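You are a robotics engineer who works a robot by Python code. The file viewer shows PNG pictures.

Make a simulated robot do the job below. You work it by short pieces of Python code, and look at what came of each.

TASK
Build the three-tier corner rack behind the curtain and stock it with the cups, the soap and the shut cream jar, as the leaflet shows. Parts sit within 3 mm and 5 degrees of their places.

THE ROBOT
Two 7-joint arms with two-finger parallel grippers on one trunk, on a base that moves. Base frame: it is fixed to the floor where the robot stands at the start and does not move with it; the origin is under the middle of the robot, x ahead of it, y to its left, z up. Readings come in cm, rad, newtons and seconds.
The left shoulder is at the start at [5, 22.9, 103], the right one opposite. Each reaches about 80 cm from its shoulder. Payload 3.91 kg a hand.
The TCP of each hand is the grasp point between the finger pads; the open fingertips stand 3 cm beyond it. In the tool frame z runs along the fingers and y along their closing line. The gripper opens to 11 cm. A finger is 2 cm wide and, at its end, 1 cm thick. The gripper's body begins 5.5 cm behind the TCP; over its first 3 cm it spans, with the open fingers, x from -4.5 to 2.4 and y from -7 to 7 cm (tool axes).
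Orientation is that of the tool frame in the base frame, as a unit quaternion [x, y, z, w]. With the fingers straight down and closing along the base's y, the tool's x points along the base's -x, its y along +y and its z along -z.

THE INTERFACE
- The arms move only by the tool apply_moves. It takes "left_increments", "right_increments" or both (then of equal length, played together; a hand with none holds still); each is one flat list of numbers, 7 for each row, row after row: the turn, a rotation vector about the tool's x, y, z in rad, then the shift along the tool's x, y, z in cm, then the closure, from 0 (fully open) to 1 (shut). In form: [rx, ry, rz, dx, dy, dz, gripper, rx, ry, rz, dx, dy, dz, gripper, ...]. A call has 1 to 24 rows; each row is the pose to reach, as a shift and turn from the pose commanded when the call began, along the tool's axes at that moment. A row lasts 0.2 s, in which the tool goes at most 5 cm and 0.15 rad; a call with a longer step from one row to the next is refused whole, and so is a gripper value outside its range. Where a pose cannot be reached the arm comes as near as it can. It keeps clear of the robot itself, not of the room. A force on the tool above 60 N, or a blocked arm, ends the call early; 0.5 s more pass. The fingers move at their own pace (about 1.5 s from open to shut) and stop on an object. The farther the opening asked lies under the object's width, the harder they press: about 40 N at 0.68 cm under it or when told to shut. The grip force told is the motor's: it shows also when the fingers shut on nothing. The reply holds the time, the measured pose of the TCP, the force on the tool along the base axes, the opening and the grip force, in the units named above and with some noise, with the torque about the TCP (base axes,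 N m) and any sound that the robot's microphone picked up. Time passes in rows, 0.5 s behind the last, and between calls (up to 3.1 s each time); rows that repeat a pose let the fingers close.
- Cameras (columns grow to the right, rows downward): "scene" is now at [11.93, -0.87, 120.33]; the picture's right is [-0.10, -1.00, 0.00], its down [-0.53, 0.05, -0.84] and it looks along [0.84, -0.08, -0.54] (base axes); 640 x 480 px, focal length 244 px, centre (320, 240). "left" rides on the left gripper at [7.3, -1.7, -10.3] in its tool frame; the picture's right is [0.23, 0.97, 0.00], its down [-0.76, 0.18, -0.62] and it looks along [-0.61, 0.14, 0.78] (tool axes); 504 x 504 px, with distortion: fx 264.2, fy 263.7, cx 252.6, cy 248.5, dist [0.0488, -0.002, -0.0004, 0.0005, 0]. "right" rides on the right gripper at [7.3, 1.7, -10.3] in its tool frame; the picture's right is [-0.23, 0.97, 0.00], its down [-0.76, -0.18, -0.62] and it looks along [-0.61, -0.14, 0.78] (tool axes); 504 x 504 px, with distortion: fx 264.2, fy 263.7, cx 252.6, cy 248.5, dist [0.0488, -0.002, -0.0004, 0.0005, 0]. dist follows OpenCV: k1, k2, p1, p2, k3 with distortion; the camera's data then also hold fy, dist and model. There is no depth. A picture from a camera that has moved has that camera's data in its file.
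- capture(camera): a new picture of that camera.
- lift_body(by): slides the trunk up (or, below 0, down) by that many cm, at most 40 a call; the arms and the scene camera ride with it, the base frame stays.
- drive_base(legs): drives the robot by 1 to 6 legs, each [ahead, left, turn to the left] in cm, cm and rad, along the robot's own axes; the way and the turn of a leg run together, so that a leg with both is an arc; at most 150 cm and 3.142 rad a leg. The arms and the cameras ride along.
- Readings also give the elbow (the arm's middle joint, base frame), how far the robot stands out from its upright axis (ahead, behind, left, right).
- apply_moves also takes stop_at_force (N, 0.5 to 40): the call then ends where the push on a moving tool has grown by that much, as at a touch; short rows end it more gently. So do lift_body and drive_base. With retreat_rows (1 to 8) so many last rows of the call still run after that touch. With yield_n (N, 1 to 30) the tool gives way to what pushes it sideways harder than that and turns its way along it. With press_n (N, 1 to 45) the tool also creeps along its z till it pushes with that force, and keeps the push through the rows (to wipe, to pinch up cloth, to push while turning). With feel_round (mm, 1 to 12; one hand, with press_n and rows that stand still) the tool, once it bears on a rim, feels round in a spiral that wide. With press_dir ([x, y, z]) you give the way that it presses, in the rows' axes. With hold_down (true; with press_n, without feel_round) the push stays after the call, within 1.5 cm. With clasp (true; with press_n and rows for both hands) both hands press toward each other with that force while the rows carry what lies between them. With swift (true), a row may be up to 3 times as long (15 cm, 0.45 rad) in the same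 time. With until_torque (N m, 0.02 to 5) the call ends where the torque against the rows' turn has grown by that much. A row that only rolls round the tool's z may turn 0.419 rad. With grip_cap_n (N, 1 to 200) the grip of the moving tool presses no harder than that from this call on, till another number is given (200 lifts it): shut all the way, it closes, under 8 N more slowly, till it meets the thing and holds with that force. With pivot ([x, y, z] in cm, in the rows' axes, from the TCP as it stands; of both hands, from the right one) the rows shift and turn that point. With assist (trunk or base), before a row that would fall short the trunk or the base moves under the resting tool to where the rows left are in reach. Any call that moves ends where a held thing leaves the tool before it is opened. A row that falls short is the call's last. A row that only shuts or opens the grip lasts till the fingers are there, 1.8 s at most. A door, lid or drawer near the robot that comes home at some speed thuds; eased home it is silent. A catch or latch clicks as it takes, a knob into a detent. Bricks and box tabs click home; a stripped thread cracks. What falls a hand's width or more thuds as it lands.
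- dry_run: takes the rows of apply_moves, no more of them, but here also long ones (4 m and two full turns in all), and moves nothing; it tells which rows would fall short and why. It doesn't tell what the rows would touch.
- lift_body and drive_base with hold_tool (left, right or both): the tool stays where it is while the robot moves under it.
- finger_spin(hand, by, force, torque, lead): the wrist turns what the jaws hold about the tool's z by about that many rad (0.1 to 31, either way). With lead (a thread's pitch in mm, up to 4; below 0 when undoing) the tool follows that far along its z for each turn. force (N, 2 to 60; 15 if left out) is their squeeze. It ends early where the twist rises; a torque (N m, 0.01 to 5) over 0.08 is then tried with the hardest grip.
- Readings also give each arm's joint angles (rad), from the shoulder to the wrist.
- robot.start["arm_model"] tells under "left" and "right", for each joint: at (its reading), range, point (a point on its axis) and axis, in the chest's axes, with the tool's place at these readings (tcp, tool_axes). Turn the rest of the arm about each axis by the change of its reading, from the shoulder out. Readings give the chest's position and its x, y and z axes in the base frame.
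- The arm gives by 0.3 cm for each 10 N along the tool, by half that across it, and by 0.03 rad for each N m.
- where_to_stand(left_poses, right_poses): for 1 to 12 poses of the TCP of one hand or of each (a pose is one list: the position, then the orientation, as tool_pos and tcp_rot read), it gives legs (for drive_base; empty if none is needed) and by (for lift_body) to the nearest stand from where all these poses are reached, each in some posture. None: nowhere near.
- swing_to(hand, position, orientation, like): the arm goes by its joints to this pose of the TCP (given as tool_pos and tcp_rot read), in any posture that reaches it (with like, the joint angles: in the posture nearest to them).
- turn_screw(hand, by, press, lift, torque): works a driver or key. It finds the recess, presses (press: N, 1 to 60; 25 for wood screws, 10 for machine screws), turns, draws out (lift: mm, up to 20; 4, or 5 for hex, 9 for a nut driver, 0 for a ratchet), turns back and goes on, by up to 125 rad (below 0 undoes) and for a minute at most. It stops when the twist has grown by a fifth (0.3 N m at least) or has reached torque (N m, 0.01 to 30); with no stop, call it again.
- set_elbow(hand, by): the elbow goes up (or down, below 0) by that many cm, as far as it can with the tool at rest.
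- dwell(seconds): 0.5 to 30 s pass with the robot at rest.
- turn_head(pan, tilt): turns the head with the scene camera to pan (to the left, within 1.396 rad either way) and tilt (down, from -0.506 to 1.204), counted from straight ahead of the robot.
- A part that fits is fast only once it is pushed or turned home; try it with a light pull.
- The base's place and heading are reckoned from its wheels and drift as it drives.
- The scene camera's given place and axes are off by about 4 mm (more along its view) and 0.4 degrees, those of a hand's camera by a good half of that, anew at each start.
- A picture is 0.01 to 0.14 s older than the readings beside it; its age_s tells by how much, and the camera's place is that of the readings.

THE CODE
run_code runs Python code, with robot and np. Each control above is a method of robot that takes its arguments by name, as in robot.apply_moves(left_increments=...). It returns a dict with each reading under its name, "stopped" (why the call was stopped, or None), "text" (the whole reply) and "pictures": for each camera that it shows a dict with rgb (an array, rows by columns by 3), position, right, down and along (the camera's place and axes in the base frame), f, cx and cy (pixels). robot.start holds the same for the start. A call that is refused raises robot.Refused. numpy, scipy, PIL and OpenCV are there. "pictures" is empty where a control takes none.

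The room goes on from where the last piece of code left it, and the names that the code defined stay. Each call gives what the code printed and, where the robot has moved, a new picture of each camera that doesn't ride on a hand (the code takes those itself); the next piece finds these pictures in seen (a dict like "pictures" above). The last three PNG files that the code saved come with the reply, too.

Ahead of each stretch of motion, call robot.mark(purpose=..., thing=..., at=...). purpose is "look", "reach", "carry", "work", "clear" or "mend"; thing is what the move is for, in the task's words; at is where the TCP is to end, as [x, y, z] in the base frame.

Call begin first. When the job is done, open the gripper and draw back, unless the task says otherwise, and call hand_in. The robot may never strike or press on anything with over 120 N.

Request:
begin()

```text
The code runs in /workdir/runs/start0.
time_s: 0.0
left_tool_pos: [46.32, 12.72, 104.89]
left_tcp_rot: [0.0, 1.0, 0.0, -0.001]
left_force: [-0.4, -0.2, 0.3]
left_ft_torque: [0.01, 0.03, -0.01]
left_gripper_width: 11.0
left_grasp_force: 0.0
left_joint angles: [1.827, 0.485, -1.26, 1.494, -1.356, 2.011, -2.049]
left_elbow: [31.9, 35.89, 110.88]
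right_tool_pos: [37.27, -18.55, 107.78]
right_tcp_rot: [0.0, 1.0, 0.0, 0.0]
right_force: [-1.5, 0.4, 0.0]
right_ft_torque: [-0.02, 0.01, 0.03]
right_gripper_width: 10.98
right_grasp_force: 0.0
right_joint angles: [1.988, 0.764, -1.297, 1.831, -1.093, 2.011, -1.922]
right_elbow: [26.34, -42.83, 113.15]
trunk travel left (down, up): [-25.0, 25.3]
robot x, y, heading: [-0.22, 0.18, 0.001]
stands out: [51.0, 29.5, 42.7, 49.7]
chest position: [-0.03, -0.01, 103.1]
chest axes: [[1.0, 0.0, 0.0], [0.0, 1.0, 0.0], [0.0, 0.0, 1.0]]
head pan, tilt: [-0.096, 0.567]
at 0 s; pictures: scene
```

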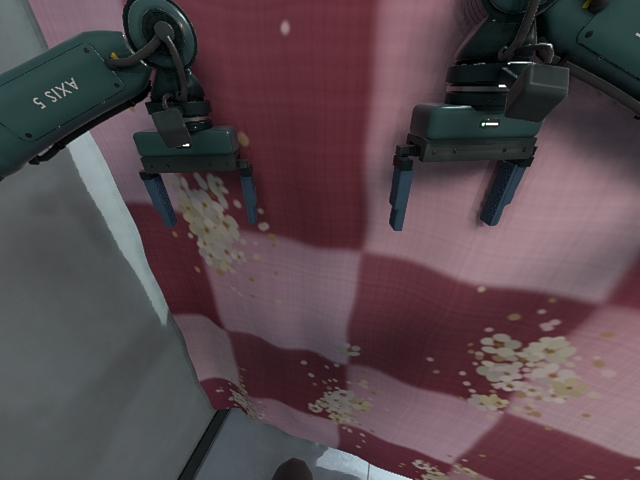

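```python
import json
print({k:(v if k not in ('pictures',) else list(v.keys())) for k,v in robot.start.items()})
from PIL import Image
def save(p,name,scale=1):
    im=Image.fromarray(np.asarray(p['rgb']).astype(np.uint8))
    if scale!=1: im=im.resize((int(im.width*scale),int(im.height*scale)),Image.LANCZOS)
    im.save(name)
for c in ['left','right']:
    r=robot.capture(camera=c)
    save(r['pictures'][c],c+'.png')
    print({k:v for k,v in r['pictures'][c].items() if k!='rgb'})
```

```text
{'stopped': None, 'text': 'time_s: 0.0\nleft_tool_pos: [46.32, 12.72, 104.89]\nleft_tcp_rot: [0.0, 1.0, 0.0, -0.001]\nleft_force: [-0.4, -0.2, 0.3]\nleft_ft_torque: [0.01, 0.03, -0.01]\nleft_gripper_width: 11.0\nleft_grasp_force: 0.0\nleft_joint angles: [1.827, 0.485, -1.26, 1.494, -1.356, 2.011, -2.049]\nleft_elbow: [31.9, 35.89, 110.88]\nright_tool_pos: [37.27, -18.55, 107.78]\nright_tcp_rot: [0.0, 1.0, 0.0, 0.0]\nright_force: [-1.5, 0.4, 0.0]\nright_ft_torque: [-0.02, 0.01, 0.03]\nright_gripper_width: 10.98\nright_grasp_force: 0.0\nright_joint angles: [1.988, 0.764, -1.297, 1.831, -1.093, 2.011, -1.922]\nright_elbow: [26.34, -42.83, 113.15]\ntrunk travel left (down, up): [-25.0, 25.3]\nrobot x, y, heading: [-0.22, 0.18, 0.001]\nstands out: [51.0, 29.5, 42.7, 49.7]\nchest position: [-0.03, -0.01, 103.1]\nchest axes: [[1.0, 0.0, 0.0], [0.0, 1.0, 0.0], [0.0, 0.0, 1.0]]\nhead pan, tilt: [-0.096, 0.567]', 'time_s': 0.0, 'left_tool_pos': [46.32, 12.72, 104.89], 'left_tcp_rot': [0.0, 1.0, 0.0, -0.001], 'left_force': [-0.4, -0.2, 0.3], 'left_ft_torque': [0.01, 0.03, -0.01], 'left_gripper_width': 11.0, 'left_grasp_force': 0.0, 'left_joint angles': [1.827, 0.485, -1.26, 1.494, -1.356, 2.011, -2.049], 'left_elbow': [31.9, 35.89, 110.88], 'right_tool_pos': [37.27, -18.55, 107.78], 'right_tcp_rot':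 [0.0, 1.0, 0.0, 0.0], 'right_force': [-1.5, 0.4, 0.0], 'right_ft_torque': [-0.02, 0.01, 0.03], 'right_gripper_width': 10.98, 'right_grasp_force': 0.0, 'right_joint angles': [1.988, 0.764, -1.297, 1.831, -1.093, 2.011, -1.922], 'right_elbow': [26.34, -42.83, 113.15], 'trunk travel left (down, up)': [-25.0, 25.3], 'robot x, y, heading': [-0.22, 0.18, 0.001], 'stands out': [51.0, 29.5, 42.7, 49.7], 'chest position': [-0.03, -0.01, 103.1], 'chest axes': [[1.0, 0.0, 0.0], [0.0, 1.0, 0.0], [0.0, 0.0, 1.0]], 'head pan, tilt': [-0.096, 0.567], 'pictures': ['scene', 'right', 'left'], 'arm_model': {'left': {'at': [1.82771, 0.4859, -1.25943, 1.494, -1.35612, 2.00992, -2.04884], 'range': [[-1.15192, 2.96706], [-0.40143, 2.56563], [-2.56563, 2.56563], [0.03491, 2.51327], [-2.86234, 2.86234], [-2.00713, 2.00713], [-3.00197, 3.00197]], 'point': [[5.0, 16.46, 0.0], [5.0, 22.9, 0.0], [12.95, 27.25, 2.09], [32.21, 35.7, 7.78], [37.86, 29.05, 12.25], [46.36, 12.66, 20.93], [46.36, 12.66, 15.43]], 'axis': [[0.0, -1.0, 0.0], [-0.2542, 0.0, 0.9672], [-0.8552, -0.4671, -0.2247], [0.3803, -0.2709, -0.8843], [-0.4167, 0.8034, -0.4253], [0.8877, 0.4604, -0.0001], [0.0, 0.0002, 1.0]], 'slides': [False, False, False, False, False, False, False], 'tcp': [46.36, 12.65, 1.93], 'tool_axes': [[-1.0, -0.0003, 0.0], [-0.0003, 1.0, -0.0002], [0.0, -0.0002, -1.0]]}, 'right': {'at': [1.98845, 0.76428, -1.29591, 1.83155, -1.09258, 2.00992, -1.92248], 'range': [[-1.15192, 2.96706], [-0.40143, 2.56563], [-2.56563, 2.56563], [0.03491, 2.51327], [-2.86234, 2.86234], [-2.00713, 2.00713], [-3.00197, 3.00197]], 'point': [[5.0, -16.46, 0.0], [5.0, -22.9, 0.0], [11.13, -29.33, 2.73], [26.45, -42.96, 10.12], [30.97, -35.78, 15.03], [37.33, -18.45, 23.71], [37.33, -18.45, 18.21]], 'axis': [[0.0, -1.0, 0.0], [0.4057, 0.0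, -0.914], [0.6598, -0.692, 0.2929], [-0.5621, -0.1959, 0.8035], [0.3118, 0.8497, 0.4252], [-0.9388, 0.3445, 0.0], [0.0, 0.0, -1.0]], 'slides': [False, False, False, False, False, False, False], 'tcp': [37.33, -18.45, 4.71], 'tool_axes': [[-1.0, 0.0001, 0.0], [0.0001, 1.0, 0.0], [0.0, 0.0, -1.0]]}}}
{'position': array([ 39.14,  10.89, 115.18]), 'right': array([-2.281e-01,  9.737e-01,  4.000e-04]), 'down': array([0.761 , 0.1781, 0.6238]), 'along': array([ 0.6073,  0.1427, -0.7815]), 'f': 264.2, 'cx': 252.6, 'cy': 248.5, 'fy': 263.7, 'dist': array([ 0.0488, -0.002 , -0.0004,  0.0005,  0.    ]), 'model': 'radial', 'age_s': 0.025}
{'position': array([ 29.97, -16.75, 117.94]), 'right': array([ 0.2275,  0.9738, -0.001 ]), 'down': array([ 0.7613, -0.1772,  0.6237]), 'along': array([ 0.6072, -0.1426, -0.7817]), 'f': 264.2, 'cx': 252.6, 'cy': 248.5, 'fy': 263.7, 'dist': array([ 0.0488, -0.002 , -0.0004,  0.0005,  0.    ]), 'model': 'radial', 'age_s': 0.028}
at 0 s; pictures: left.png, right.png
```

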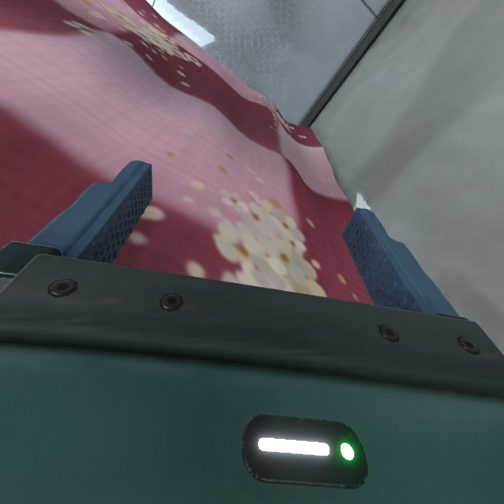

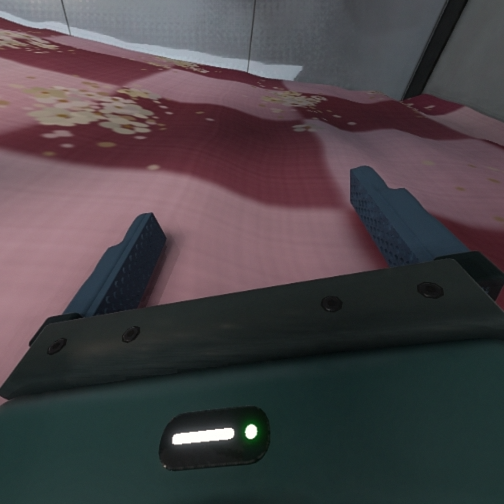

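```python
robot.mark(purpose="look", thing="curtain", at=[46.3,12.7,104.9])
pics={}
def look(pan,tilt,name):
    r=robot.turn_head(pan=pan,tilt=tilt)
    p=r['pictures'].get('scene') if r['pictures'] else None
    if p is None:
        p=robot.capture(camera='scene')['pictures']['scene']
    pics[name]=p
    save(p,name+'.png',1.5)
    print(name,{k:v for k,v in p.items() if k!='rgb'})
    return p
look(0.5,-0.35,'a1')
look(-0.7,-0.35,'a2')
look(-0.9,0.5,'a3')
```

```text
a1 {'position': array([  9.7 ,   3.69, 128.61]), 'right': array([ 4.796e-01, -8.775e-01, -1.000e-04]), 'down': array([ 0.3021,  0.1652, -0.9389]), 'along': array([0.8239, 0.4503, 0.3443]), 'f': 243.5, 'cx': 320.0, 'cy': 240.0, 'age_s': 0.023}
a2 {'position': array([  8.83,  -4.97, 128.62]), 'right': array([-0.6443, -0.7648,  0.    ]), 'down': array([ 0.2634, -0.2219, -0.9388]), 'along': array([ 0.718 , -0.6049,  0.3444]), 'f': 243.5, 'cx': 320.0, 'cy': 240.0, 'age_s': 0.03}
a3 {'position': array([  8.67,  -7.22, 120.97]), 'right': array([-0.783, -0.622,  0.   ]), 'down': array([-0.2968,  0.3736, -0.8788]), 'along': array([ 0.5466, -0.6881, -0.4771]), 'f': 243.5, 'cx': 320.0, 'cy': 240.0, 'age_s': 0.039}
at 5 s; pictures: scene, a1.png, a2.png, a3.png
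```

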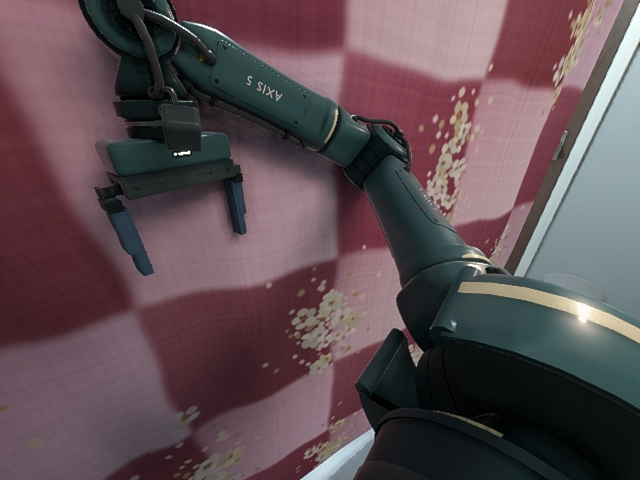

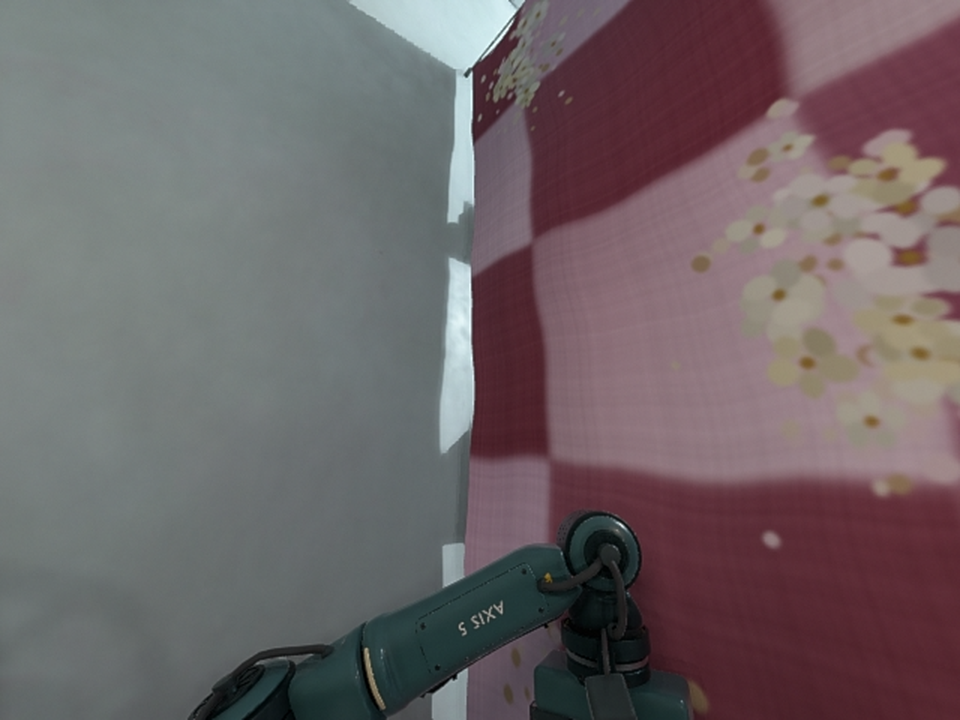

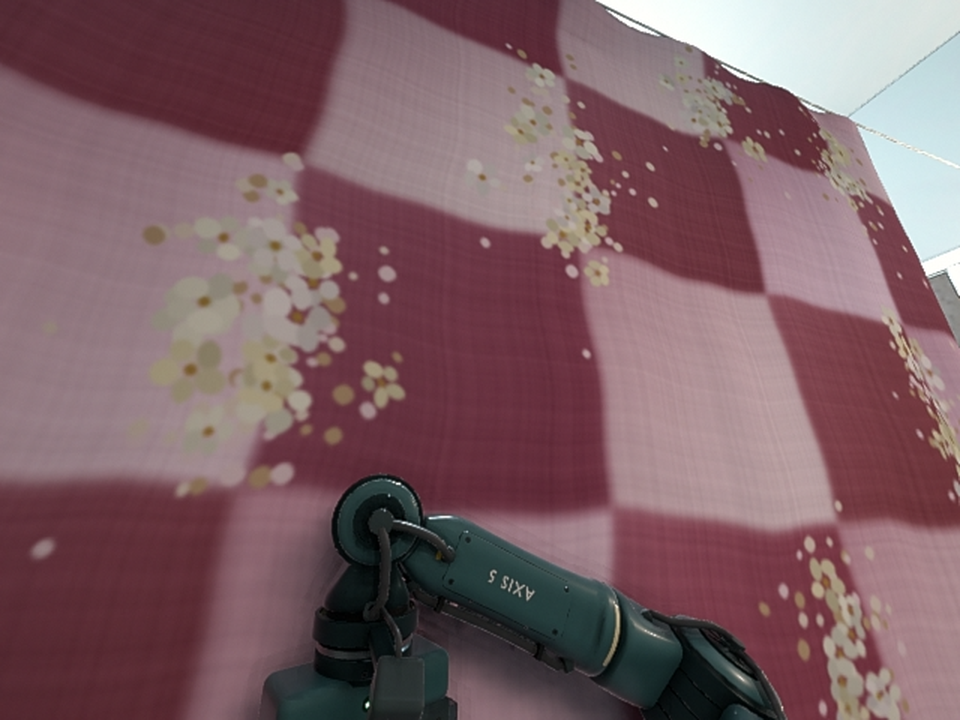

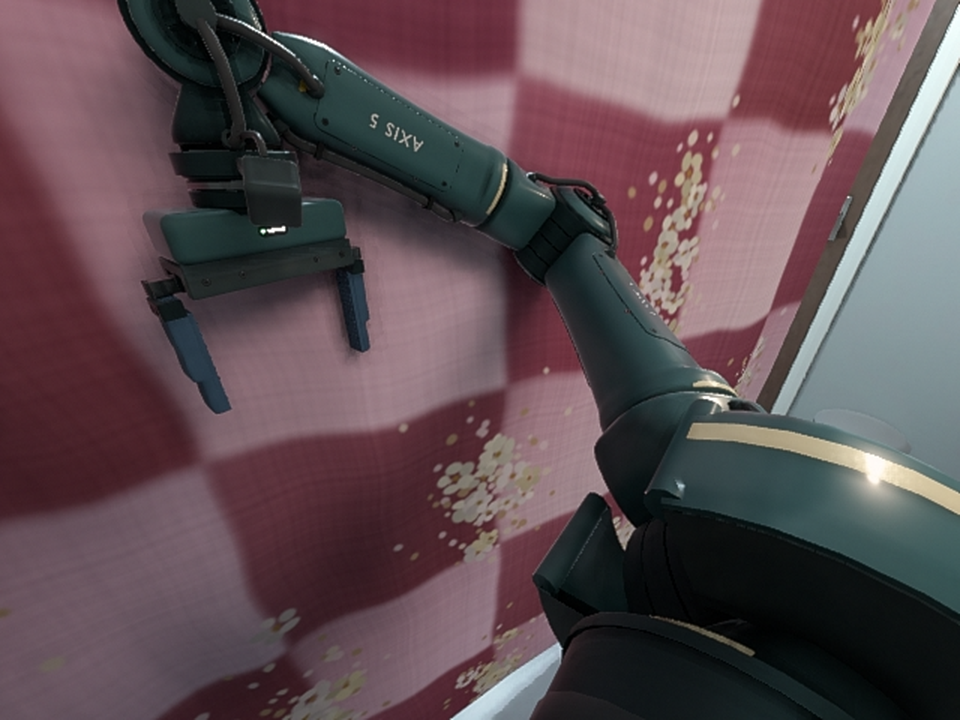

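```python
look(-1.39,-0.1,'a4')
look(0.45,1.0,'a5')
look(1.3,0.5,'a6')
```

```text
a4 {'position': array([  4.52,  -8.7 , 126.51]), 'right': array([-0.9838, -0.1793,  0.    ]), 'down': array([ 0.0176, -0.0966, -0.9952]), 'along': array([ 0.1784, -0.979 ,  0.0982]), 'f': 243.5, 'cx': 320.0, 'cy': 240.0, 'age_s': 0.045}
a5 {'position': array([  9.27,   3.05, 116.79]), 'right': array([ 4.341e-01, -9.009e-01, -1.000e-04]), 'down': array([-0.7585, -0.3655, -0.5395]), 'along': array([ 0.486 ,  0.2343, -0.842 ]), 'f': 243.5, 'cx': 320.0, 'cy': 240.0, 'age_s': 0.017}
a6 {'position': array([  5.41,   8.87, 120.96]), 'right': array([ 0.9633, -0.2684,  0.    ]), 'down': array([-0.1283, -0.4602, -0.8785]), 'along': array([ 0.2358,  0.8463, -0.4777]), 'f': 243.5, 'cx': 320.0, 'cy': 240.0, 'age_s': 0.026}
at 10 s; pictures: scene, a4.png, a5.png, a6.png
```

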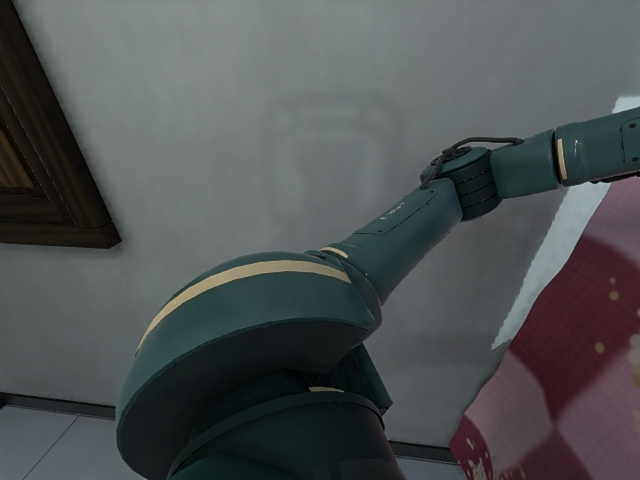

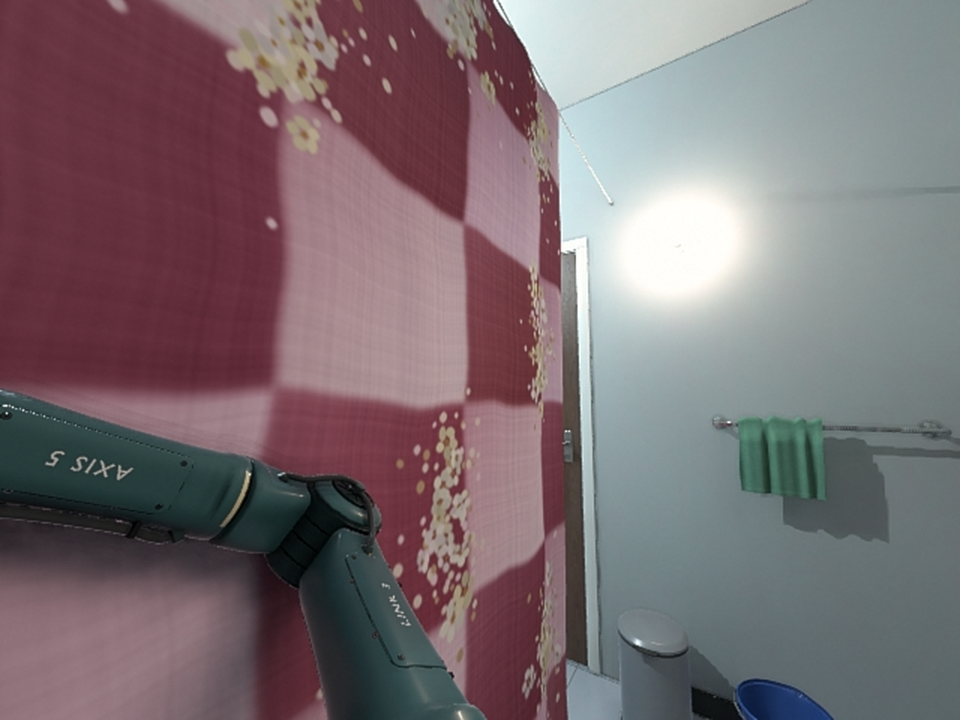

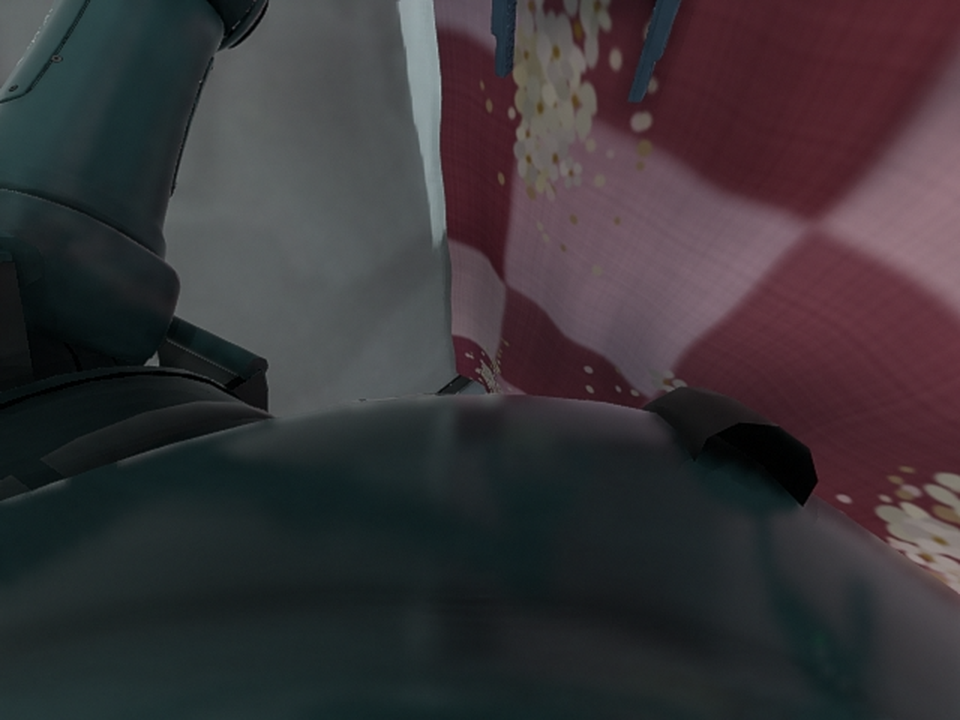

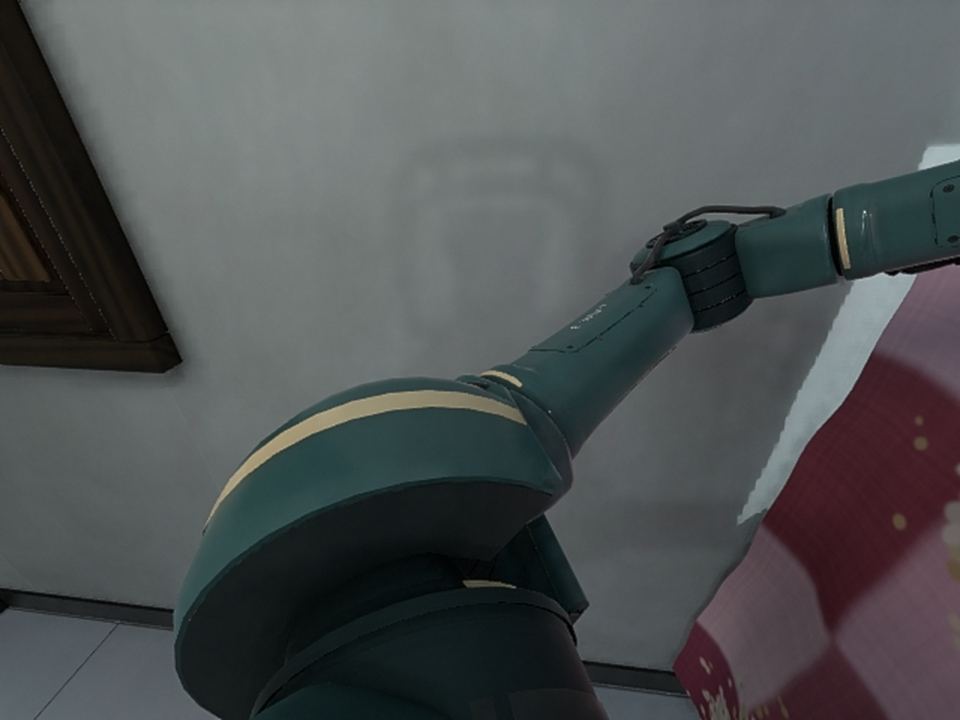

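```python
import cv2
from scipy.spatial.transform import Rotation as R
def ray(p,u,v):
    if 'dist' in p and p.get('dist') is not None:
        K=np.array([[p['f'],0,p['cx']],[0,p.get('fy',p['f']),p['cy']],[0,0,1]])
        x,y=cv2.undistortPoints(np.array([[[u,v]]],float),K,np.array(p['dist'],float))[0,0]
    else:
        x=(u-p['cx'])/p['f']; y=(v-p['cy'])/p['f']
    d=np.array(p['right'])*x+np.array(p['down'])*y+np.array(p['along'])
    return np.array(p['position'],float),d/np.linalg.norm(d)
def onz(p,u,v,z):
    o,d=ray(p,u,v); return o+d*(z-o[2])/d[2]
def proj(p,X):
    X=np.atleast_2d(np.array(X,float))-np.array(p['position'])
    x=X@np.array(p['right']);y=X@np.array(p['down']);z=X@np.array(p['along'])
    x=x/z;y=y/z
    if 'dist' in p and p.get('dist') is not None:
        k1,k2,p1,p2,k3=p['dist'];r2=x*x+y*y;f=1+k1*r2+k2*r2*r2+k3*r2**3
        x,y=x*f+2*p1*x*y+p2*(r2+2*x*x),y*f+p1*(r2+2*y*y)+2*p2*x*y
    return np.c_[p['f']*x+p['cx'],p.get('fy',p['f'])*y+p['cy']]
def tri(obs):
    A=np.zeros((3,3));b=np.zeros(3);rs=[]
    for p,u,v in obs:
        o,d=ray(p,u,v);M=np.eye(3)-np.outer(d,d);A+=M;b+=M@o;rs.append((o,M))
    X=np.linalg.solve(A,b)
    return X,[round(float(np.linalg.norm(M@(X-o))),2) for o,M in rs]
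np.set_printoptions(precision=2,suppress=True,linewidth=160)
s0=robot.start['pictures']['scene']
print('baseboard',onz(s0,193,479,0),onz(s0,228,410,0))
a6=pics['a6']
print('baseboard6',onz(a6,5/1.5,607/1.5,0),onz(a6,172/1.5,627/1.5,0),onz(a6,600/1.5,684/1.5,0),onz(a6,683/1.5,696/1.5,0))
for z in (0,10,20):
  print('hem',z,[onz(s0,u,v,z) for u,v in [(218,409),(235,407),(300,436),(365,460),(410,479)]])
a4=pics['a4']
print('far wall',onz(a4,570/1.5,660/1.5,0),onz(a4,615/1.5,682/1.5,0),onz(a4,700/1.5,712/1.5,0))
for n,pts in {'a1':[(467,72),(522,3)],'a2':[(597,2),(850,117),(958,163)],'a4':[(497,2),(610,203),(558,108)]}.items():
    for u,v in pts:
        print(n,u,v,ray(pics[n],u/1.5,v/1.5)[1],onz(pics[n],u/1.5,v/1.5,200))
```

```text
baseboard [44.06 42.23  0.  ] [65.61 34.52  0.  ]
baseboard6 [-119.15  108.65    0.  ] [-66.99  88.39   0.  ] [47.6  42.54  0.  ] [66.85 34.62  0.  ]
hem 0 [array([66.43, 38.99,  0.  ]), array([66.52, 31.7 ,  0.  ]), array([53.18,  3.33,  0.  ]), array([ 43.29, -21.08,   0.  ]), array([ 36.54, -35.97,   0.  ])]
hem 10 [array([61.9 , 35.68, 10.  ]), array([61.98, 28.99, 10.  ]), array([49.75,  2.98, 10.  ]), array([ 40.68, -19.4 ,  10.  ]), array([ 34.49, -33.05,  10.  ])]
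hem 20 [array([57.37, 32.37, 20.  ]), array([57.45, 26.29, 20.  ]), array([46.32,  2.63, 20.  ]), array([ 38.08, -17.72,  20.  ]), array([ 32.45, -30.13,  20.  ])]
far wall [  -4.2  -202.63    0.  ] [ -23.03 -192.25    0.  ] [ -53.85 -182.12    0.  ]
a1 467 72 [0.45 0.28 0.85] [ 47.13  26.81 200.  ]
a1 522 3 [0.42 0.13 0.9 ] [ 42.72  14.32 200.  ]
a2 597 2 [ 0.18 -0.44  0.88] [ 23.14 -40.67 200.  ]
a2 850 117 [-0.07 -0.78  0.62] [  0.73 -95.73 200.  ]
a2 958 163 [-0.15 -0.86  0.49] [ -13.59 -129.66  200.  ]
a4 497 2 [ 0.08 -0.64  0.77] [ 12.42 -69.8  200.  ]
a4 610 203 [-0.16 -0.87  0.46] [ -20.53 -148.6   200.  ]
a4 558 108 [-0.04 -0.77  0.64] [  0.42 -97.72 200.  ]
at 10 s; pictures: none, as the robot has not moved
```

```python
th=-0.379
U=np.array([np.cos(th),np.sin(th),0]);W=np.array([-np.sin(th),np.cos(th),0]);Z=np.array([0,0,1.])
def room(X): X=np.array(X);return np.stack([X@U,X@W,X@Z],-1)
def base(u,w,z): return U*u+W*w+Z*z
def onplane(p,u,v,n,c):
    o,d=ray(p,u,v); return o+d*(c-o@n)/(d@n)
def crop(p,box,name,scale=3,gamma=1.0):
    a=np.asarray(p['rgb']).astype(float)
    a=(255*(a/255)**gamma).astype(np.uint8)
    im=Image.fromarray(a).crop(box); im=im.resize((int(im.width*scale),int(im.height*scale)),Image.BICUBIC); im.save(name)
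a1=pics['a1']
for u,v in [(472,75),(473,140),(471,275),(473,400),(470,458),(467,540),(466,700)]:
    print('a1',room(onplane(a1,u/1.5,v/1.5,U,45)))
for u,v in [(925,270),(865,370),(805,450),(758,525),(695,620),(672,668)]:
    print('a6',room(onplane(a6,u/1.5,v/1.5,U,45)))
# corner of checker pattern
print(tri([(a1,550/1.5,460/1.5),(a1,550/1.5,460/1.5),(pics['a6'],0,0)]) if 0 else '')
crop(a1,(270,0,380,120),'c1.png',8,0.7)
crop(a1,(240,150,400,480),'c2.png',3,0.7)
crop(pics['a2'],(380,0,640,140),'c3.png',4)
```

```text
a1 [ 45.    55.24 226.57]
a1 [ 45.    54.61 203.83]
a1 [ 45.    54.86 168.37]
a1 [ 45.    53.97 143.44]
a1 [ 45.    54.65 134.03]
a1 [ 45.   55.2 122.1]
a1 [ 45.    55.03 103.04]
a6 [ 45.    54.14 110.73]
a6 [45.   54.31 98.24]
a6 [45.   56.11 83.58]
a6 [45.   56.94 65.8 ]
a6 [45.   59.3  30.52]
a6 [45.   58.78  9.21]
at 10 s; pictures: c1.png, c2.png, c3.png
```

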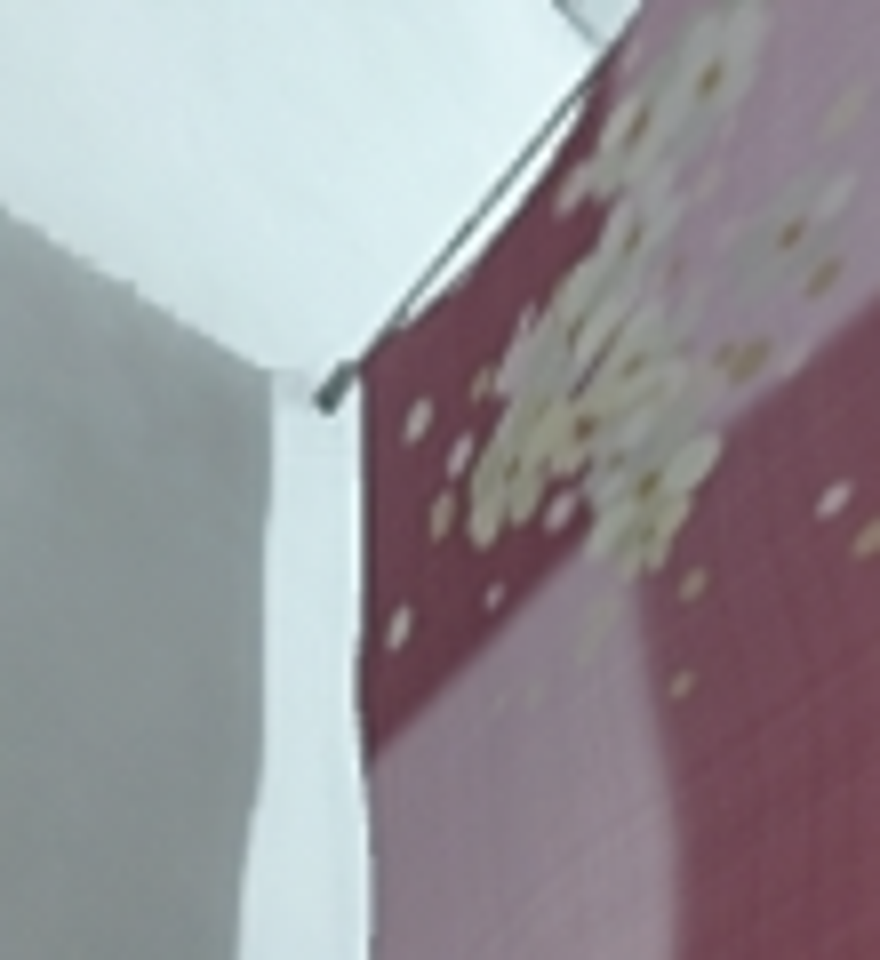

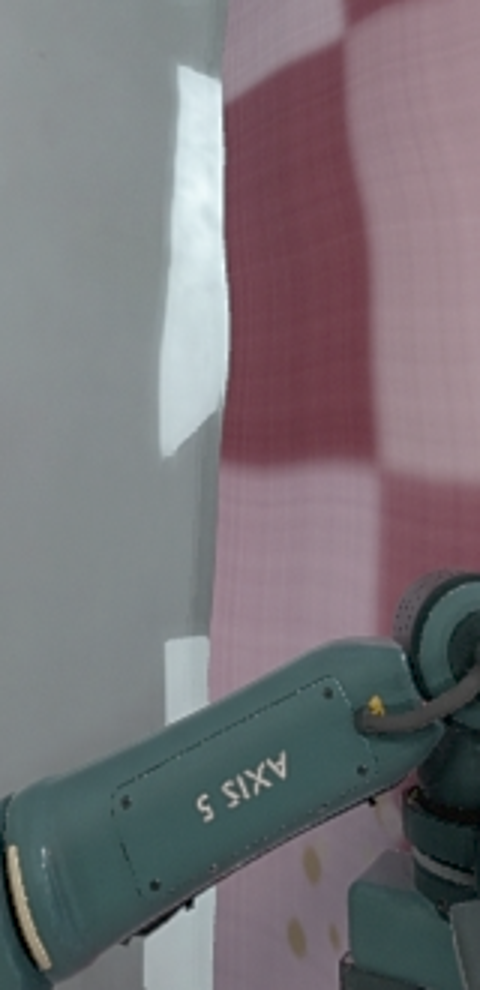

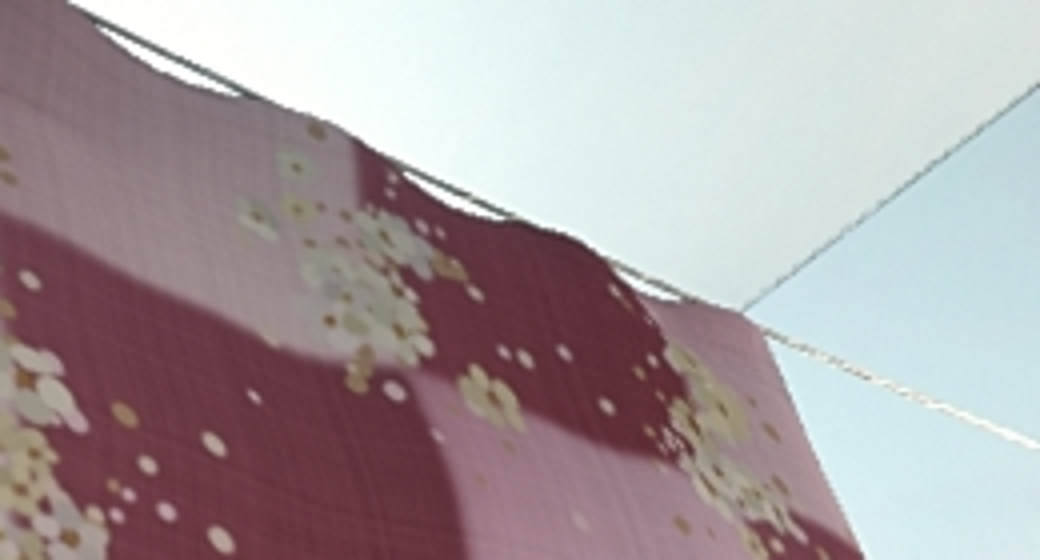

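```python
from scipy.spatial.transform import Slerp
from scipy.optimize import least_squares
AM=robot.start['arm_model']
S={'r':robot.start}
def upd(r):
    if 'left_tool_pos' in r: S['r']=r
    return r
def pose(h):
    r=S['r']; return np.array(r[h+'_tool_pos'],float),R.from_quat(r[h+'_tcp_rot'])
def fk(h,q):
    m=AM[h];Rm=np.eye(3);t=np.zeros(3);pts=[]
    for i in range(7):
        a=np.array(m['axis'][i]);a=a/np.linalg.norm(a);p=np.array(m['point'][i])
        pts.append(Rm@p+t)
        Ri=R.from_rotvec(a*(q[i]-m['at'][i])).as_matrix()
        t=Rm@(p-Ri@p)+t;Rm=Rm@Ri
    return Rm@np.array(m['tcp'])+t,Rm@np.array(m['tool_axes']).T,np.array(pts)
def ik(h,p,Rm,q0,wq=0.05):
    lo,hi=np.array(AM[h]['range']).T
    def f(q):
        a,b,_=fk(h,q)
        return np.r_[a-p,20*R.from_matrix(b.T@Rm).as_rotvec(),wq*(q-q0)]
    s=least_squares(f,np.clip(q0,lo+1e-3,hi-1e-3),bounds=(lo,hi))
    return s.x,np.linalg.norm(s.fun[:6])
def rot(z,x):
    z=np.array(z,float);z/=np.linalg.norm(z);x=np.array(x,float);x=x-z*(x@z);x/=np.linalg.norm(x)
    return R.from_matrix(np.c_[x,np.cross(z,x),z])
r=upd(robot.capture(camera='scene'))
print(r['text'])
print(fk('left',S['r']['left_joint angles']))
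a=np.radians(25)
Rh=rot([np.cos(a),np.sin(a),0.15],[np.sin(a),-np.cos(a),0])
for tgt in [(52,55,40),(60,55,40),(57,55,30),(57,45,40)]:
    q,e=ik('left',np.array(tgt,float),Rh.as_matrix(),np.array([1.8,0.4,-0.5,1.0,-1.0,0.3,-1.5]))
    print(tgt,q,e,fk('left',q)[2][[3,5]])
```

```text
taken
(array([46.34, 12.64,  1.88]), array([[-1.,  0., -0.],
       [ 0.,  1.,  0.],
       [ 0.,  0., -1.]]), array([[ 5.  , 16.46,  0.  ],
       [ 5.  , 22.9 ,  0.  ],
       [12.96, 27.24,  2.09],
       [32.23, 35.67,  7.76],
       [37.88, 29.02, 12.22],
       [46.37, 12.61, 20.88],
       [46.36, 12.62, 15.38]]))
(52, 55, 40) [ 2.09  0.96 -0.92  1.14 -2.48  1.05 -1.27] 0.00035395760396502525 [[20.93 47.37 10.59]
 [34.97 47.06 37.18]]
(60, 55, 40) [ 2.18  0.76 -1.12  0.73 -2.43  0.79 -1.3 ] 0.00038828905208119233 [[24.03 42.93 14.2 ]
 [42.97 47.06 37.18]]
(57, 55, 30) [ 1.69  1.04 -0.73  1.33 -2.62  0.93 -1.11] 0.00047341791183115687 [[21.58 48.94  3.47]
 [39.97 47.06 27.18]]
(57, 45, 40) [ 2.07  0.78 -1.    1.18 -2.65  1.12 -1.04] 0.000401510667925125 [[24.74 43.61 12.09]
 [39.97 37.06 37.18]]
at 10 s; pictures: none, as the robot has not moved
```

```python
robot.mark(purpose="reach", thing="curtain", at=list(base(50,55.5,158)))
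r=upd(robot.drive_base(legs=[[-11.5,3.0,th]]))
print(r['text'])
r=upd(robot.lift_body(by=20))
print(r['text'])
look(0.75,-0.3,'b1')
```

```text
time_s: 12.0
left_tool_pos: [37.1, -0.87, 104.83]
left_tcp_rot: [0.192, 0.981, 0.0, 0.0]
left_force: [-1.1, -0.2, -0.1]
left_ft_torque: [-0.01, 0.0, 0.02]
left_gripper_width: 11.0
left_grasp_force: 0.1
left_joint angles: [1.827, 0.485, -1.26, 1.494, -1.356, 2.011, -2.049]
left_elbow: [32.67, 26.08, 110.68]
right_tool_pos: [17.02, -26.33, 107.73]
right_tcp_rot: [0.193, 0.981, 0.001, -0.001]
right_force: [-1.3, 0.3, 0.3]
right_ft_torque: [0.0, 0.02, 0.03]
right_gripper_width: 10.98
right_grasp_force: 0.1
right_joint angles: [1.988, 0.764, -1.297, 1.831, -1.093, 2.011, -1.923]
right_elbow: [-2.42, -44.61, 113.14]
trunk travel left (down, up): [-25.0, 25.3]
robot x, y, heading: [-10.39, 4.92, -0.386]
stands out: [50.9, 29.5, 42.7, 49.7]
chest position: [-10.58, 5.01, 102.97]
chest axes: [[0.9256, -0.3786, 0.0002], [0.3786, 0.9256, 0.0001], [-0.0002, 0.0, 1.0]]
head pan, tilt: [1.299, 0.497]
time_s: 15.3
left_tool_pos: [37.08, -0.94, 124.95]
left_tcp_rot: [0.192, 0.981, 0.0, 0.0]
left_force: [0.2, -0.3, -0.9]
left_ft_torque: [-0.01, 0.03, -0.01]
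left_gripper_width: 11.0
left_grasp_force: 0.1
left_joint angles: [1.829, 0.485, -1.26, 1.492, -1.354, 2.011, -2.049]
left_elbow: [32.93, 25.72, 130.81]
right_tool_pos: [16.98, -26.2, 127.5]
right_tcp_rot: [0.193, 0.981, 0.001, -0.001]
right_force: [0.8, 0.3, 0.6]
right_ft_torque: [0.0, 0.01, 0.01]
right_gripper_width: 10.98
right_grasp_force: 0.0
right_joint angles: [1.99, 0.764, -1.297, 1.831, -1.091, 2.009, -1.922]
right_elbow: [-2.66, -44.75, 133.07]
trunk travel left (down, up): [-45.0, 5.3]
robot x, y, heading: [-10.42, 4.94, -0.388]
stands out: [51.0, 29.5, 42.7, 49.7]
chest position: [-10.58, 5.13, 122.98]
chest axes: [[0.9254, -0.379, -0.0002], [0.379, 0.9254, 0.0], [0.0002, -0.0001, 1.0]]
head pan, tilt: [1.299, 0.497]
b1 {'position': array([ -0.42,   6.74, 148.11]), 'right': array([ 0.35, -0.94,  0.  ]), 'down': array([ 0.28,  0.1 , -0.95]), 'along': array([0.89, 0.34, 0.3 ]), 'f': 243.5, 'cx': 320.0, 'cy': 240.0, 'age_s': 0.015}
at 17 s; pictures: scene, b1.png
```

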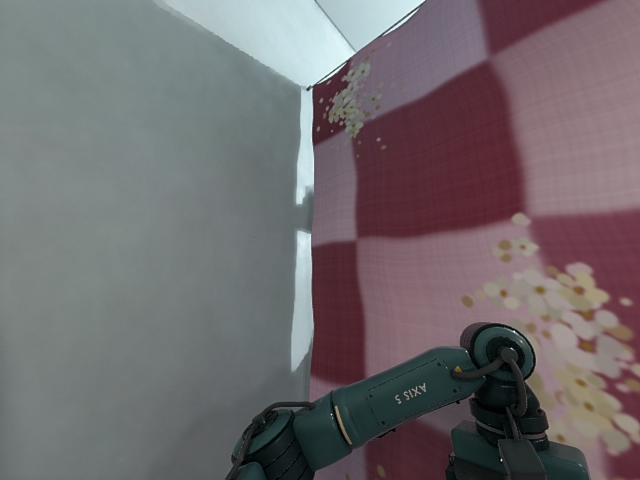

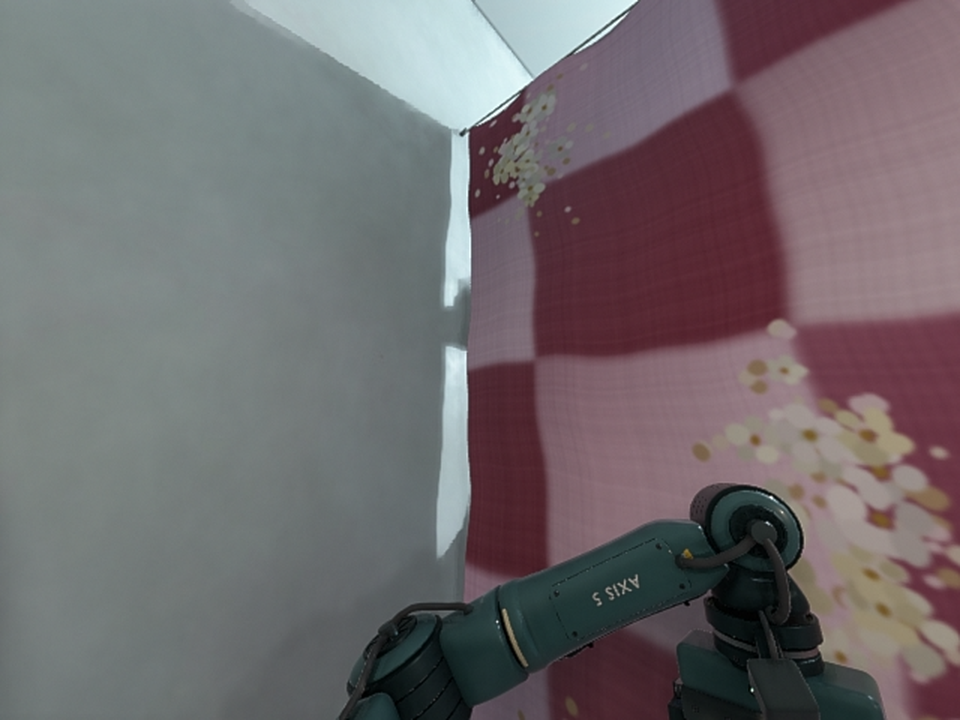

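```python
b1=pics['b1']
for nm,pa,pb in [('rod end',(466,74),(463,133)),('edge checker',(471,276),(468,369)),('edge checker top',(473,141),(470,218)),('edge checker low',(469,457),(466,567)),('light tip',(440,453),(438,557)),('light corner',(448,257),(445,345)),('checker x',(533,243),(536,358))]:
    X,e=tri([(a1,pa[0]/1.5,pa[1]/1.5),(b1,pb[0]/1.5,pb[1]/1.5)])
    print(nm,room(X),e)
def rows_for(h,poses,grips,p0=None,R0=None):
    if p0 is None: p0,R0=pose(h)
    out=[]
    for (p,Rt),g in zip(poses,grips):
        out+=list((R0.inv()*Rt).as_rotvec())+list(R0.inv().apply(np.array(p)-p0))+[float(np.clip(g,0,1))]
    return [float(x) for x in out]
from scipy.interpolate import PchipInterpolator
def plan(h,wps,v=4.0,w=0.12,nmin=2,start=None,blend=3.0,n=None):
    """wps: list of (pos,Rot). smooth path with rounded corners; returns list of poses, one for each row"""
    p0,R0=start if start is not None else pose(h)
    P=[np.array(p0,float)]+[np.array(a[0],float) for a in wps];Rs=[R0]+[a[1] for a in wps]
    c=[max(np.linalg.norm(P[i+1]-P[i])/v,(Rs[i].inv()*Rs[i+1]).magnitude()/w,1e-3) for i in range(len(P)-1)]
    T=np.r_[0,np.cumsum(c)]
    sl=Slerp(T,R.concatenate(Rs));P=np.array(P)
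    def lin(t): return np.array([np.interp(t,T,P[:,k]) for k in range(3)])
    def at(t):
        for i in range(1,len(T)-1):
            b=min(blend/v,c[i-1]/2,c[i]/2)
            if abs(t-T[i])<b:
                s=(t-T[i]+b)/(2*b);return (1-s)**2*lin(T[i]-b)+2*s*(1-s)*P[i]+s*s*lin(T[i]+b)
        return lin(t)
    N=n or max(nmin,int(np.ceil(T[-1]+1.0)))
    wt=np.ones(N)
    if N>=3: wt[0]=wt[-1]=0.5
    ts=np.clip(np.cumsum(wt)/wt.sum()*T[-1],0,T[-1])
    return [(at(t),sl(t)) for t in ts]
G={'left':0.0,'right':0.0}
def brief(r,hs=('left','right')):
    s=f"t={r['time_s']} stopped={r['stopped']}"
    for h in hs:
        s+=f"\n {h}: room {room(r[h+'_tool_pos'])} F {room(r[h+'_force'])} w {r[h+'_gripper_width']} gf {r[h+'_grasp_force']} elbow {room(r[h+'_elbow'])} q {np.array(r[h+'_joint angles'])}"
    known=('time_s','left_','right_','trunk travel','robot x','stands out','chest ','head pan')
    for l in r['text'].split('\n'):
        if not l.startswith(known): s+='\n  >> '+l
    print(s)
def play(paths,grips=None,quiet=False,**kw):
    """paths: {hand: poses}; grips: {hand: final closure or list}"""
    grips=grips or {}
    N=max(len(v) for v in paths.values());gl={}
    for h in paths:
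        paths[h]=list(paths[h])+[paths[h][-1]]*(N-len(paths[h]))
        g=grips.get(h,G[h])
        gl[h]=(list(g)+[g[-1]]*(N-len(g))) if np.ndim(g) else [g]*N
    nc=int(np.ceil(N/24));sz=int(np.ceil(N/nc))
    for i in range(0,N,sz):
        args={h+'_increments':rows_for(h,paths[h][i:i+sz],gl[h][i:i+sz]) for h in paths}
        r=upd(robot.apply_moves(**args,**kw))
        for h in paths: G[h]=gl[h][min(i+sz,N)-1]
        if r['stopped']: break
    if not quiet: brief(r,list(paths))
    return r
def dry(paths):
    args={}
    for h in paths:
        ps=paths[h]
        if len(ps)>24: ps=[ps[int(round(i))] for i in np.linspace(0,len(ps)-1,24)]
        args[h+'_increments']=rows_for(h,ps,[G[h]]*len(ps))
    r=robot.dry_run(**args);print('DRY:',r['text']);return r
def rr(z,x): return rot(base(*z),base(*x))
Rh=rr([np.cos(a),np.sin(a),0.15],[np.sin(a),-np.cos(a),0])
path=plan('left',[(base(36,52,157),Rh)],w=0.135)
print(len(path));dry({'left':path})
```

```text
rod end [ 43.3   54.54 224.87] [0.63, 0.63]
edge checker [ 43.58  52.24 166.49] [0.53, 0.53]
edge checker top [ 42.98  51.4  199.15] [0.43, 0.43]
edge checker low [ 42.62  51.19 133.98] [0.45, 0.45]
light tip [ 40.77  55.95 134.91] [0.63, 0.63]
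light corner [ 40.73  55.71 171.29] [0.58, 0.58]
checker x [ 44.73  37.96 165.86] [0.53, 0.53]
19
DRY: every row is in reach
at 17 s; pictures: scene
```

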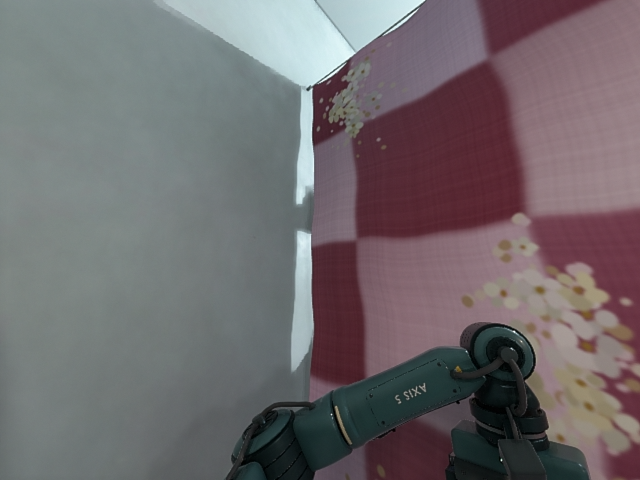

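```python
path=plan('left',[(base(35,48,157),Rh)],w=0.135)
r=play({'left':path},{'left':1.0})
def cap(c,name=None,scale=1.5):
    p=robot.capture(camera=c)['pictures'][c]
    if name: pics[name]=p; save(p,name+'.png',scale)
    return p
cap('left','b2l');cap('scene','b2');
```

```text
t=21.1 stopped=None
 left: room [ 35.02  48.17 156.95] F [0.24 0.2  0.1 ] w 0.0 gf 31.2 elbow [  3.65  51.98 130.48] q [ 2.16  1.22 -1.18  1.71 -2.46  1.22 -0.89]
  >> left joints allow a turn about the tool's z of: [2.269, -4.363]
at 21 s; pictures: scene, b2l.png, b2.png
```

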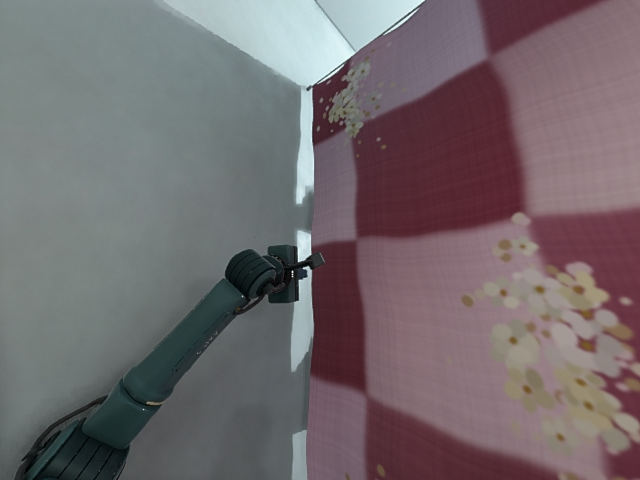

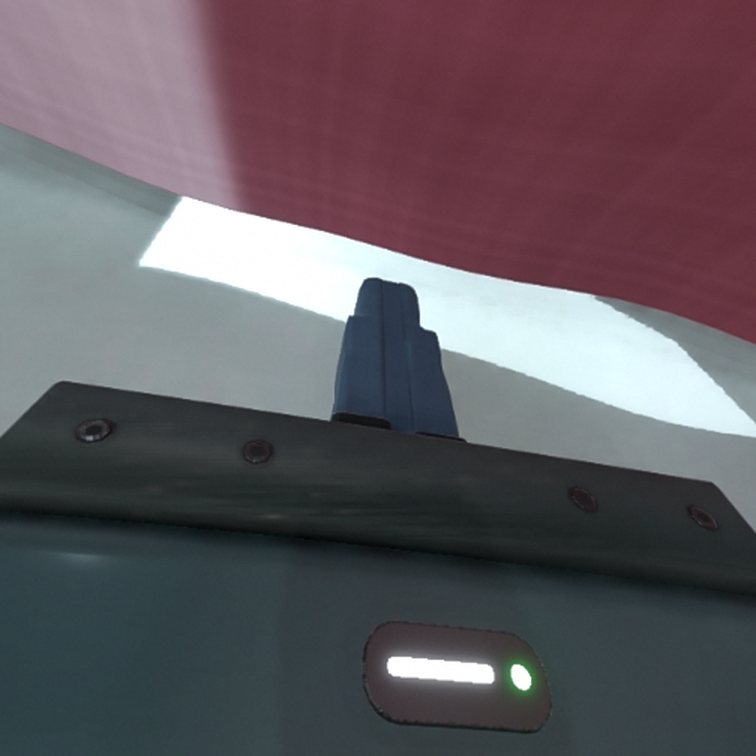

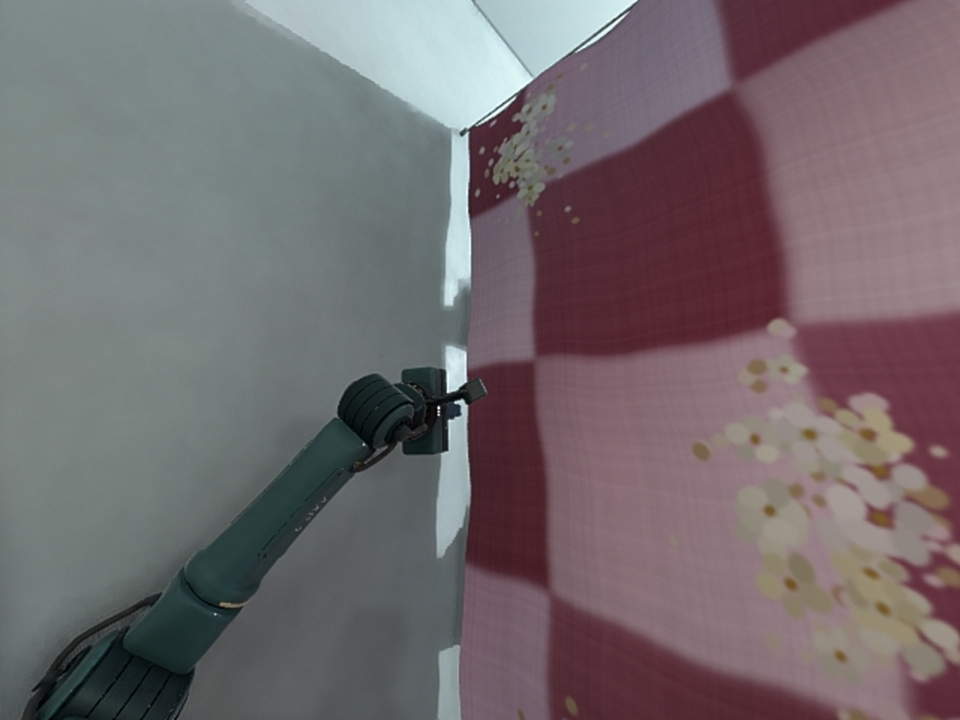

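```python
b2=pics['b2'];b2l=pics['b2l']
for nm,pa,pb in [('edge checker',(243,212),(468,369)),('light corner',(140,264),(445,345))]:
    X,e=tri([(b2l,pa[0]/1.5,pa[1]/1.5),(b2,pb[0]/1.5,pb[1]/1.5)])
    print(nm,room(X),e)
crop(b2,(270,200,370,300),'c1.png',8)
print(room(S['r']['chest position']))
```

```text
edge checker [ 50.49  59.03 169.22] [0.54, 0.54]
light corner [ 42.27  57.19 171.95] [0.44, 0.44]
[-11.57   0.73 122.84]
at 21 s; pictures: c1.png
```

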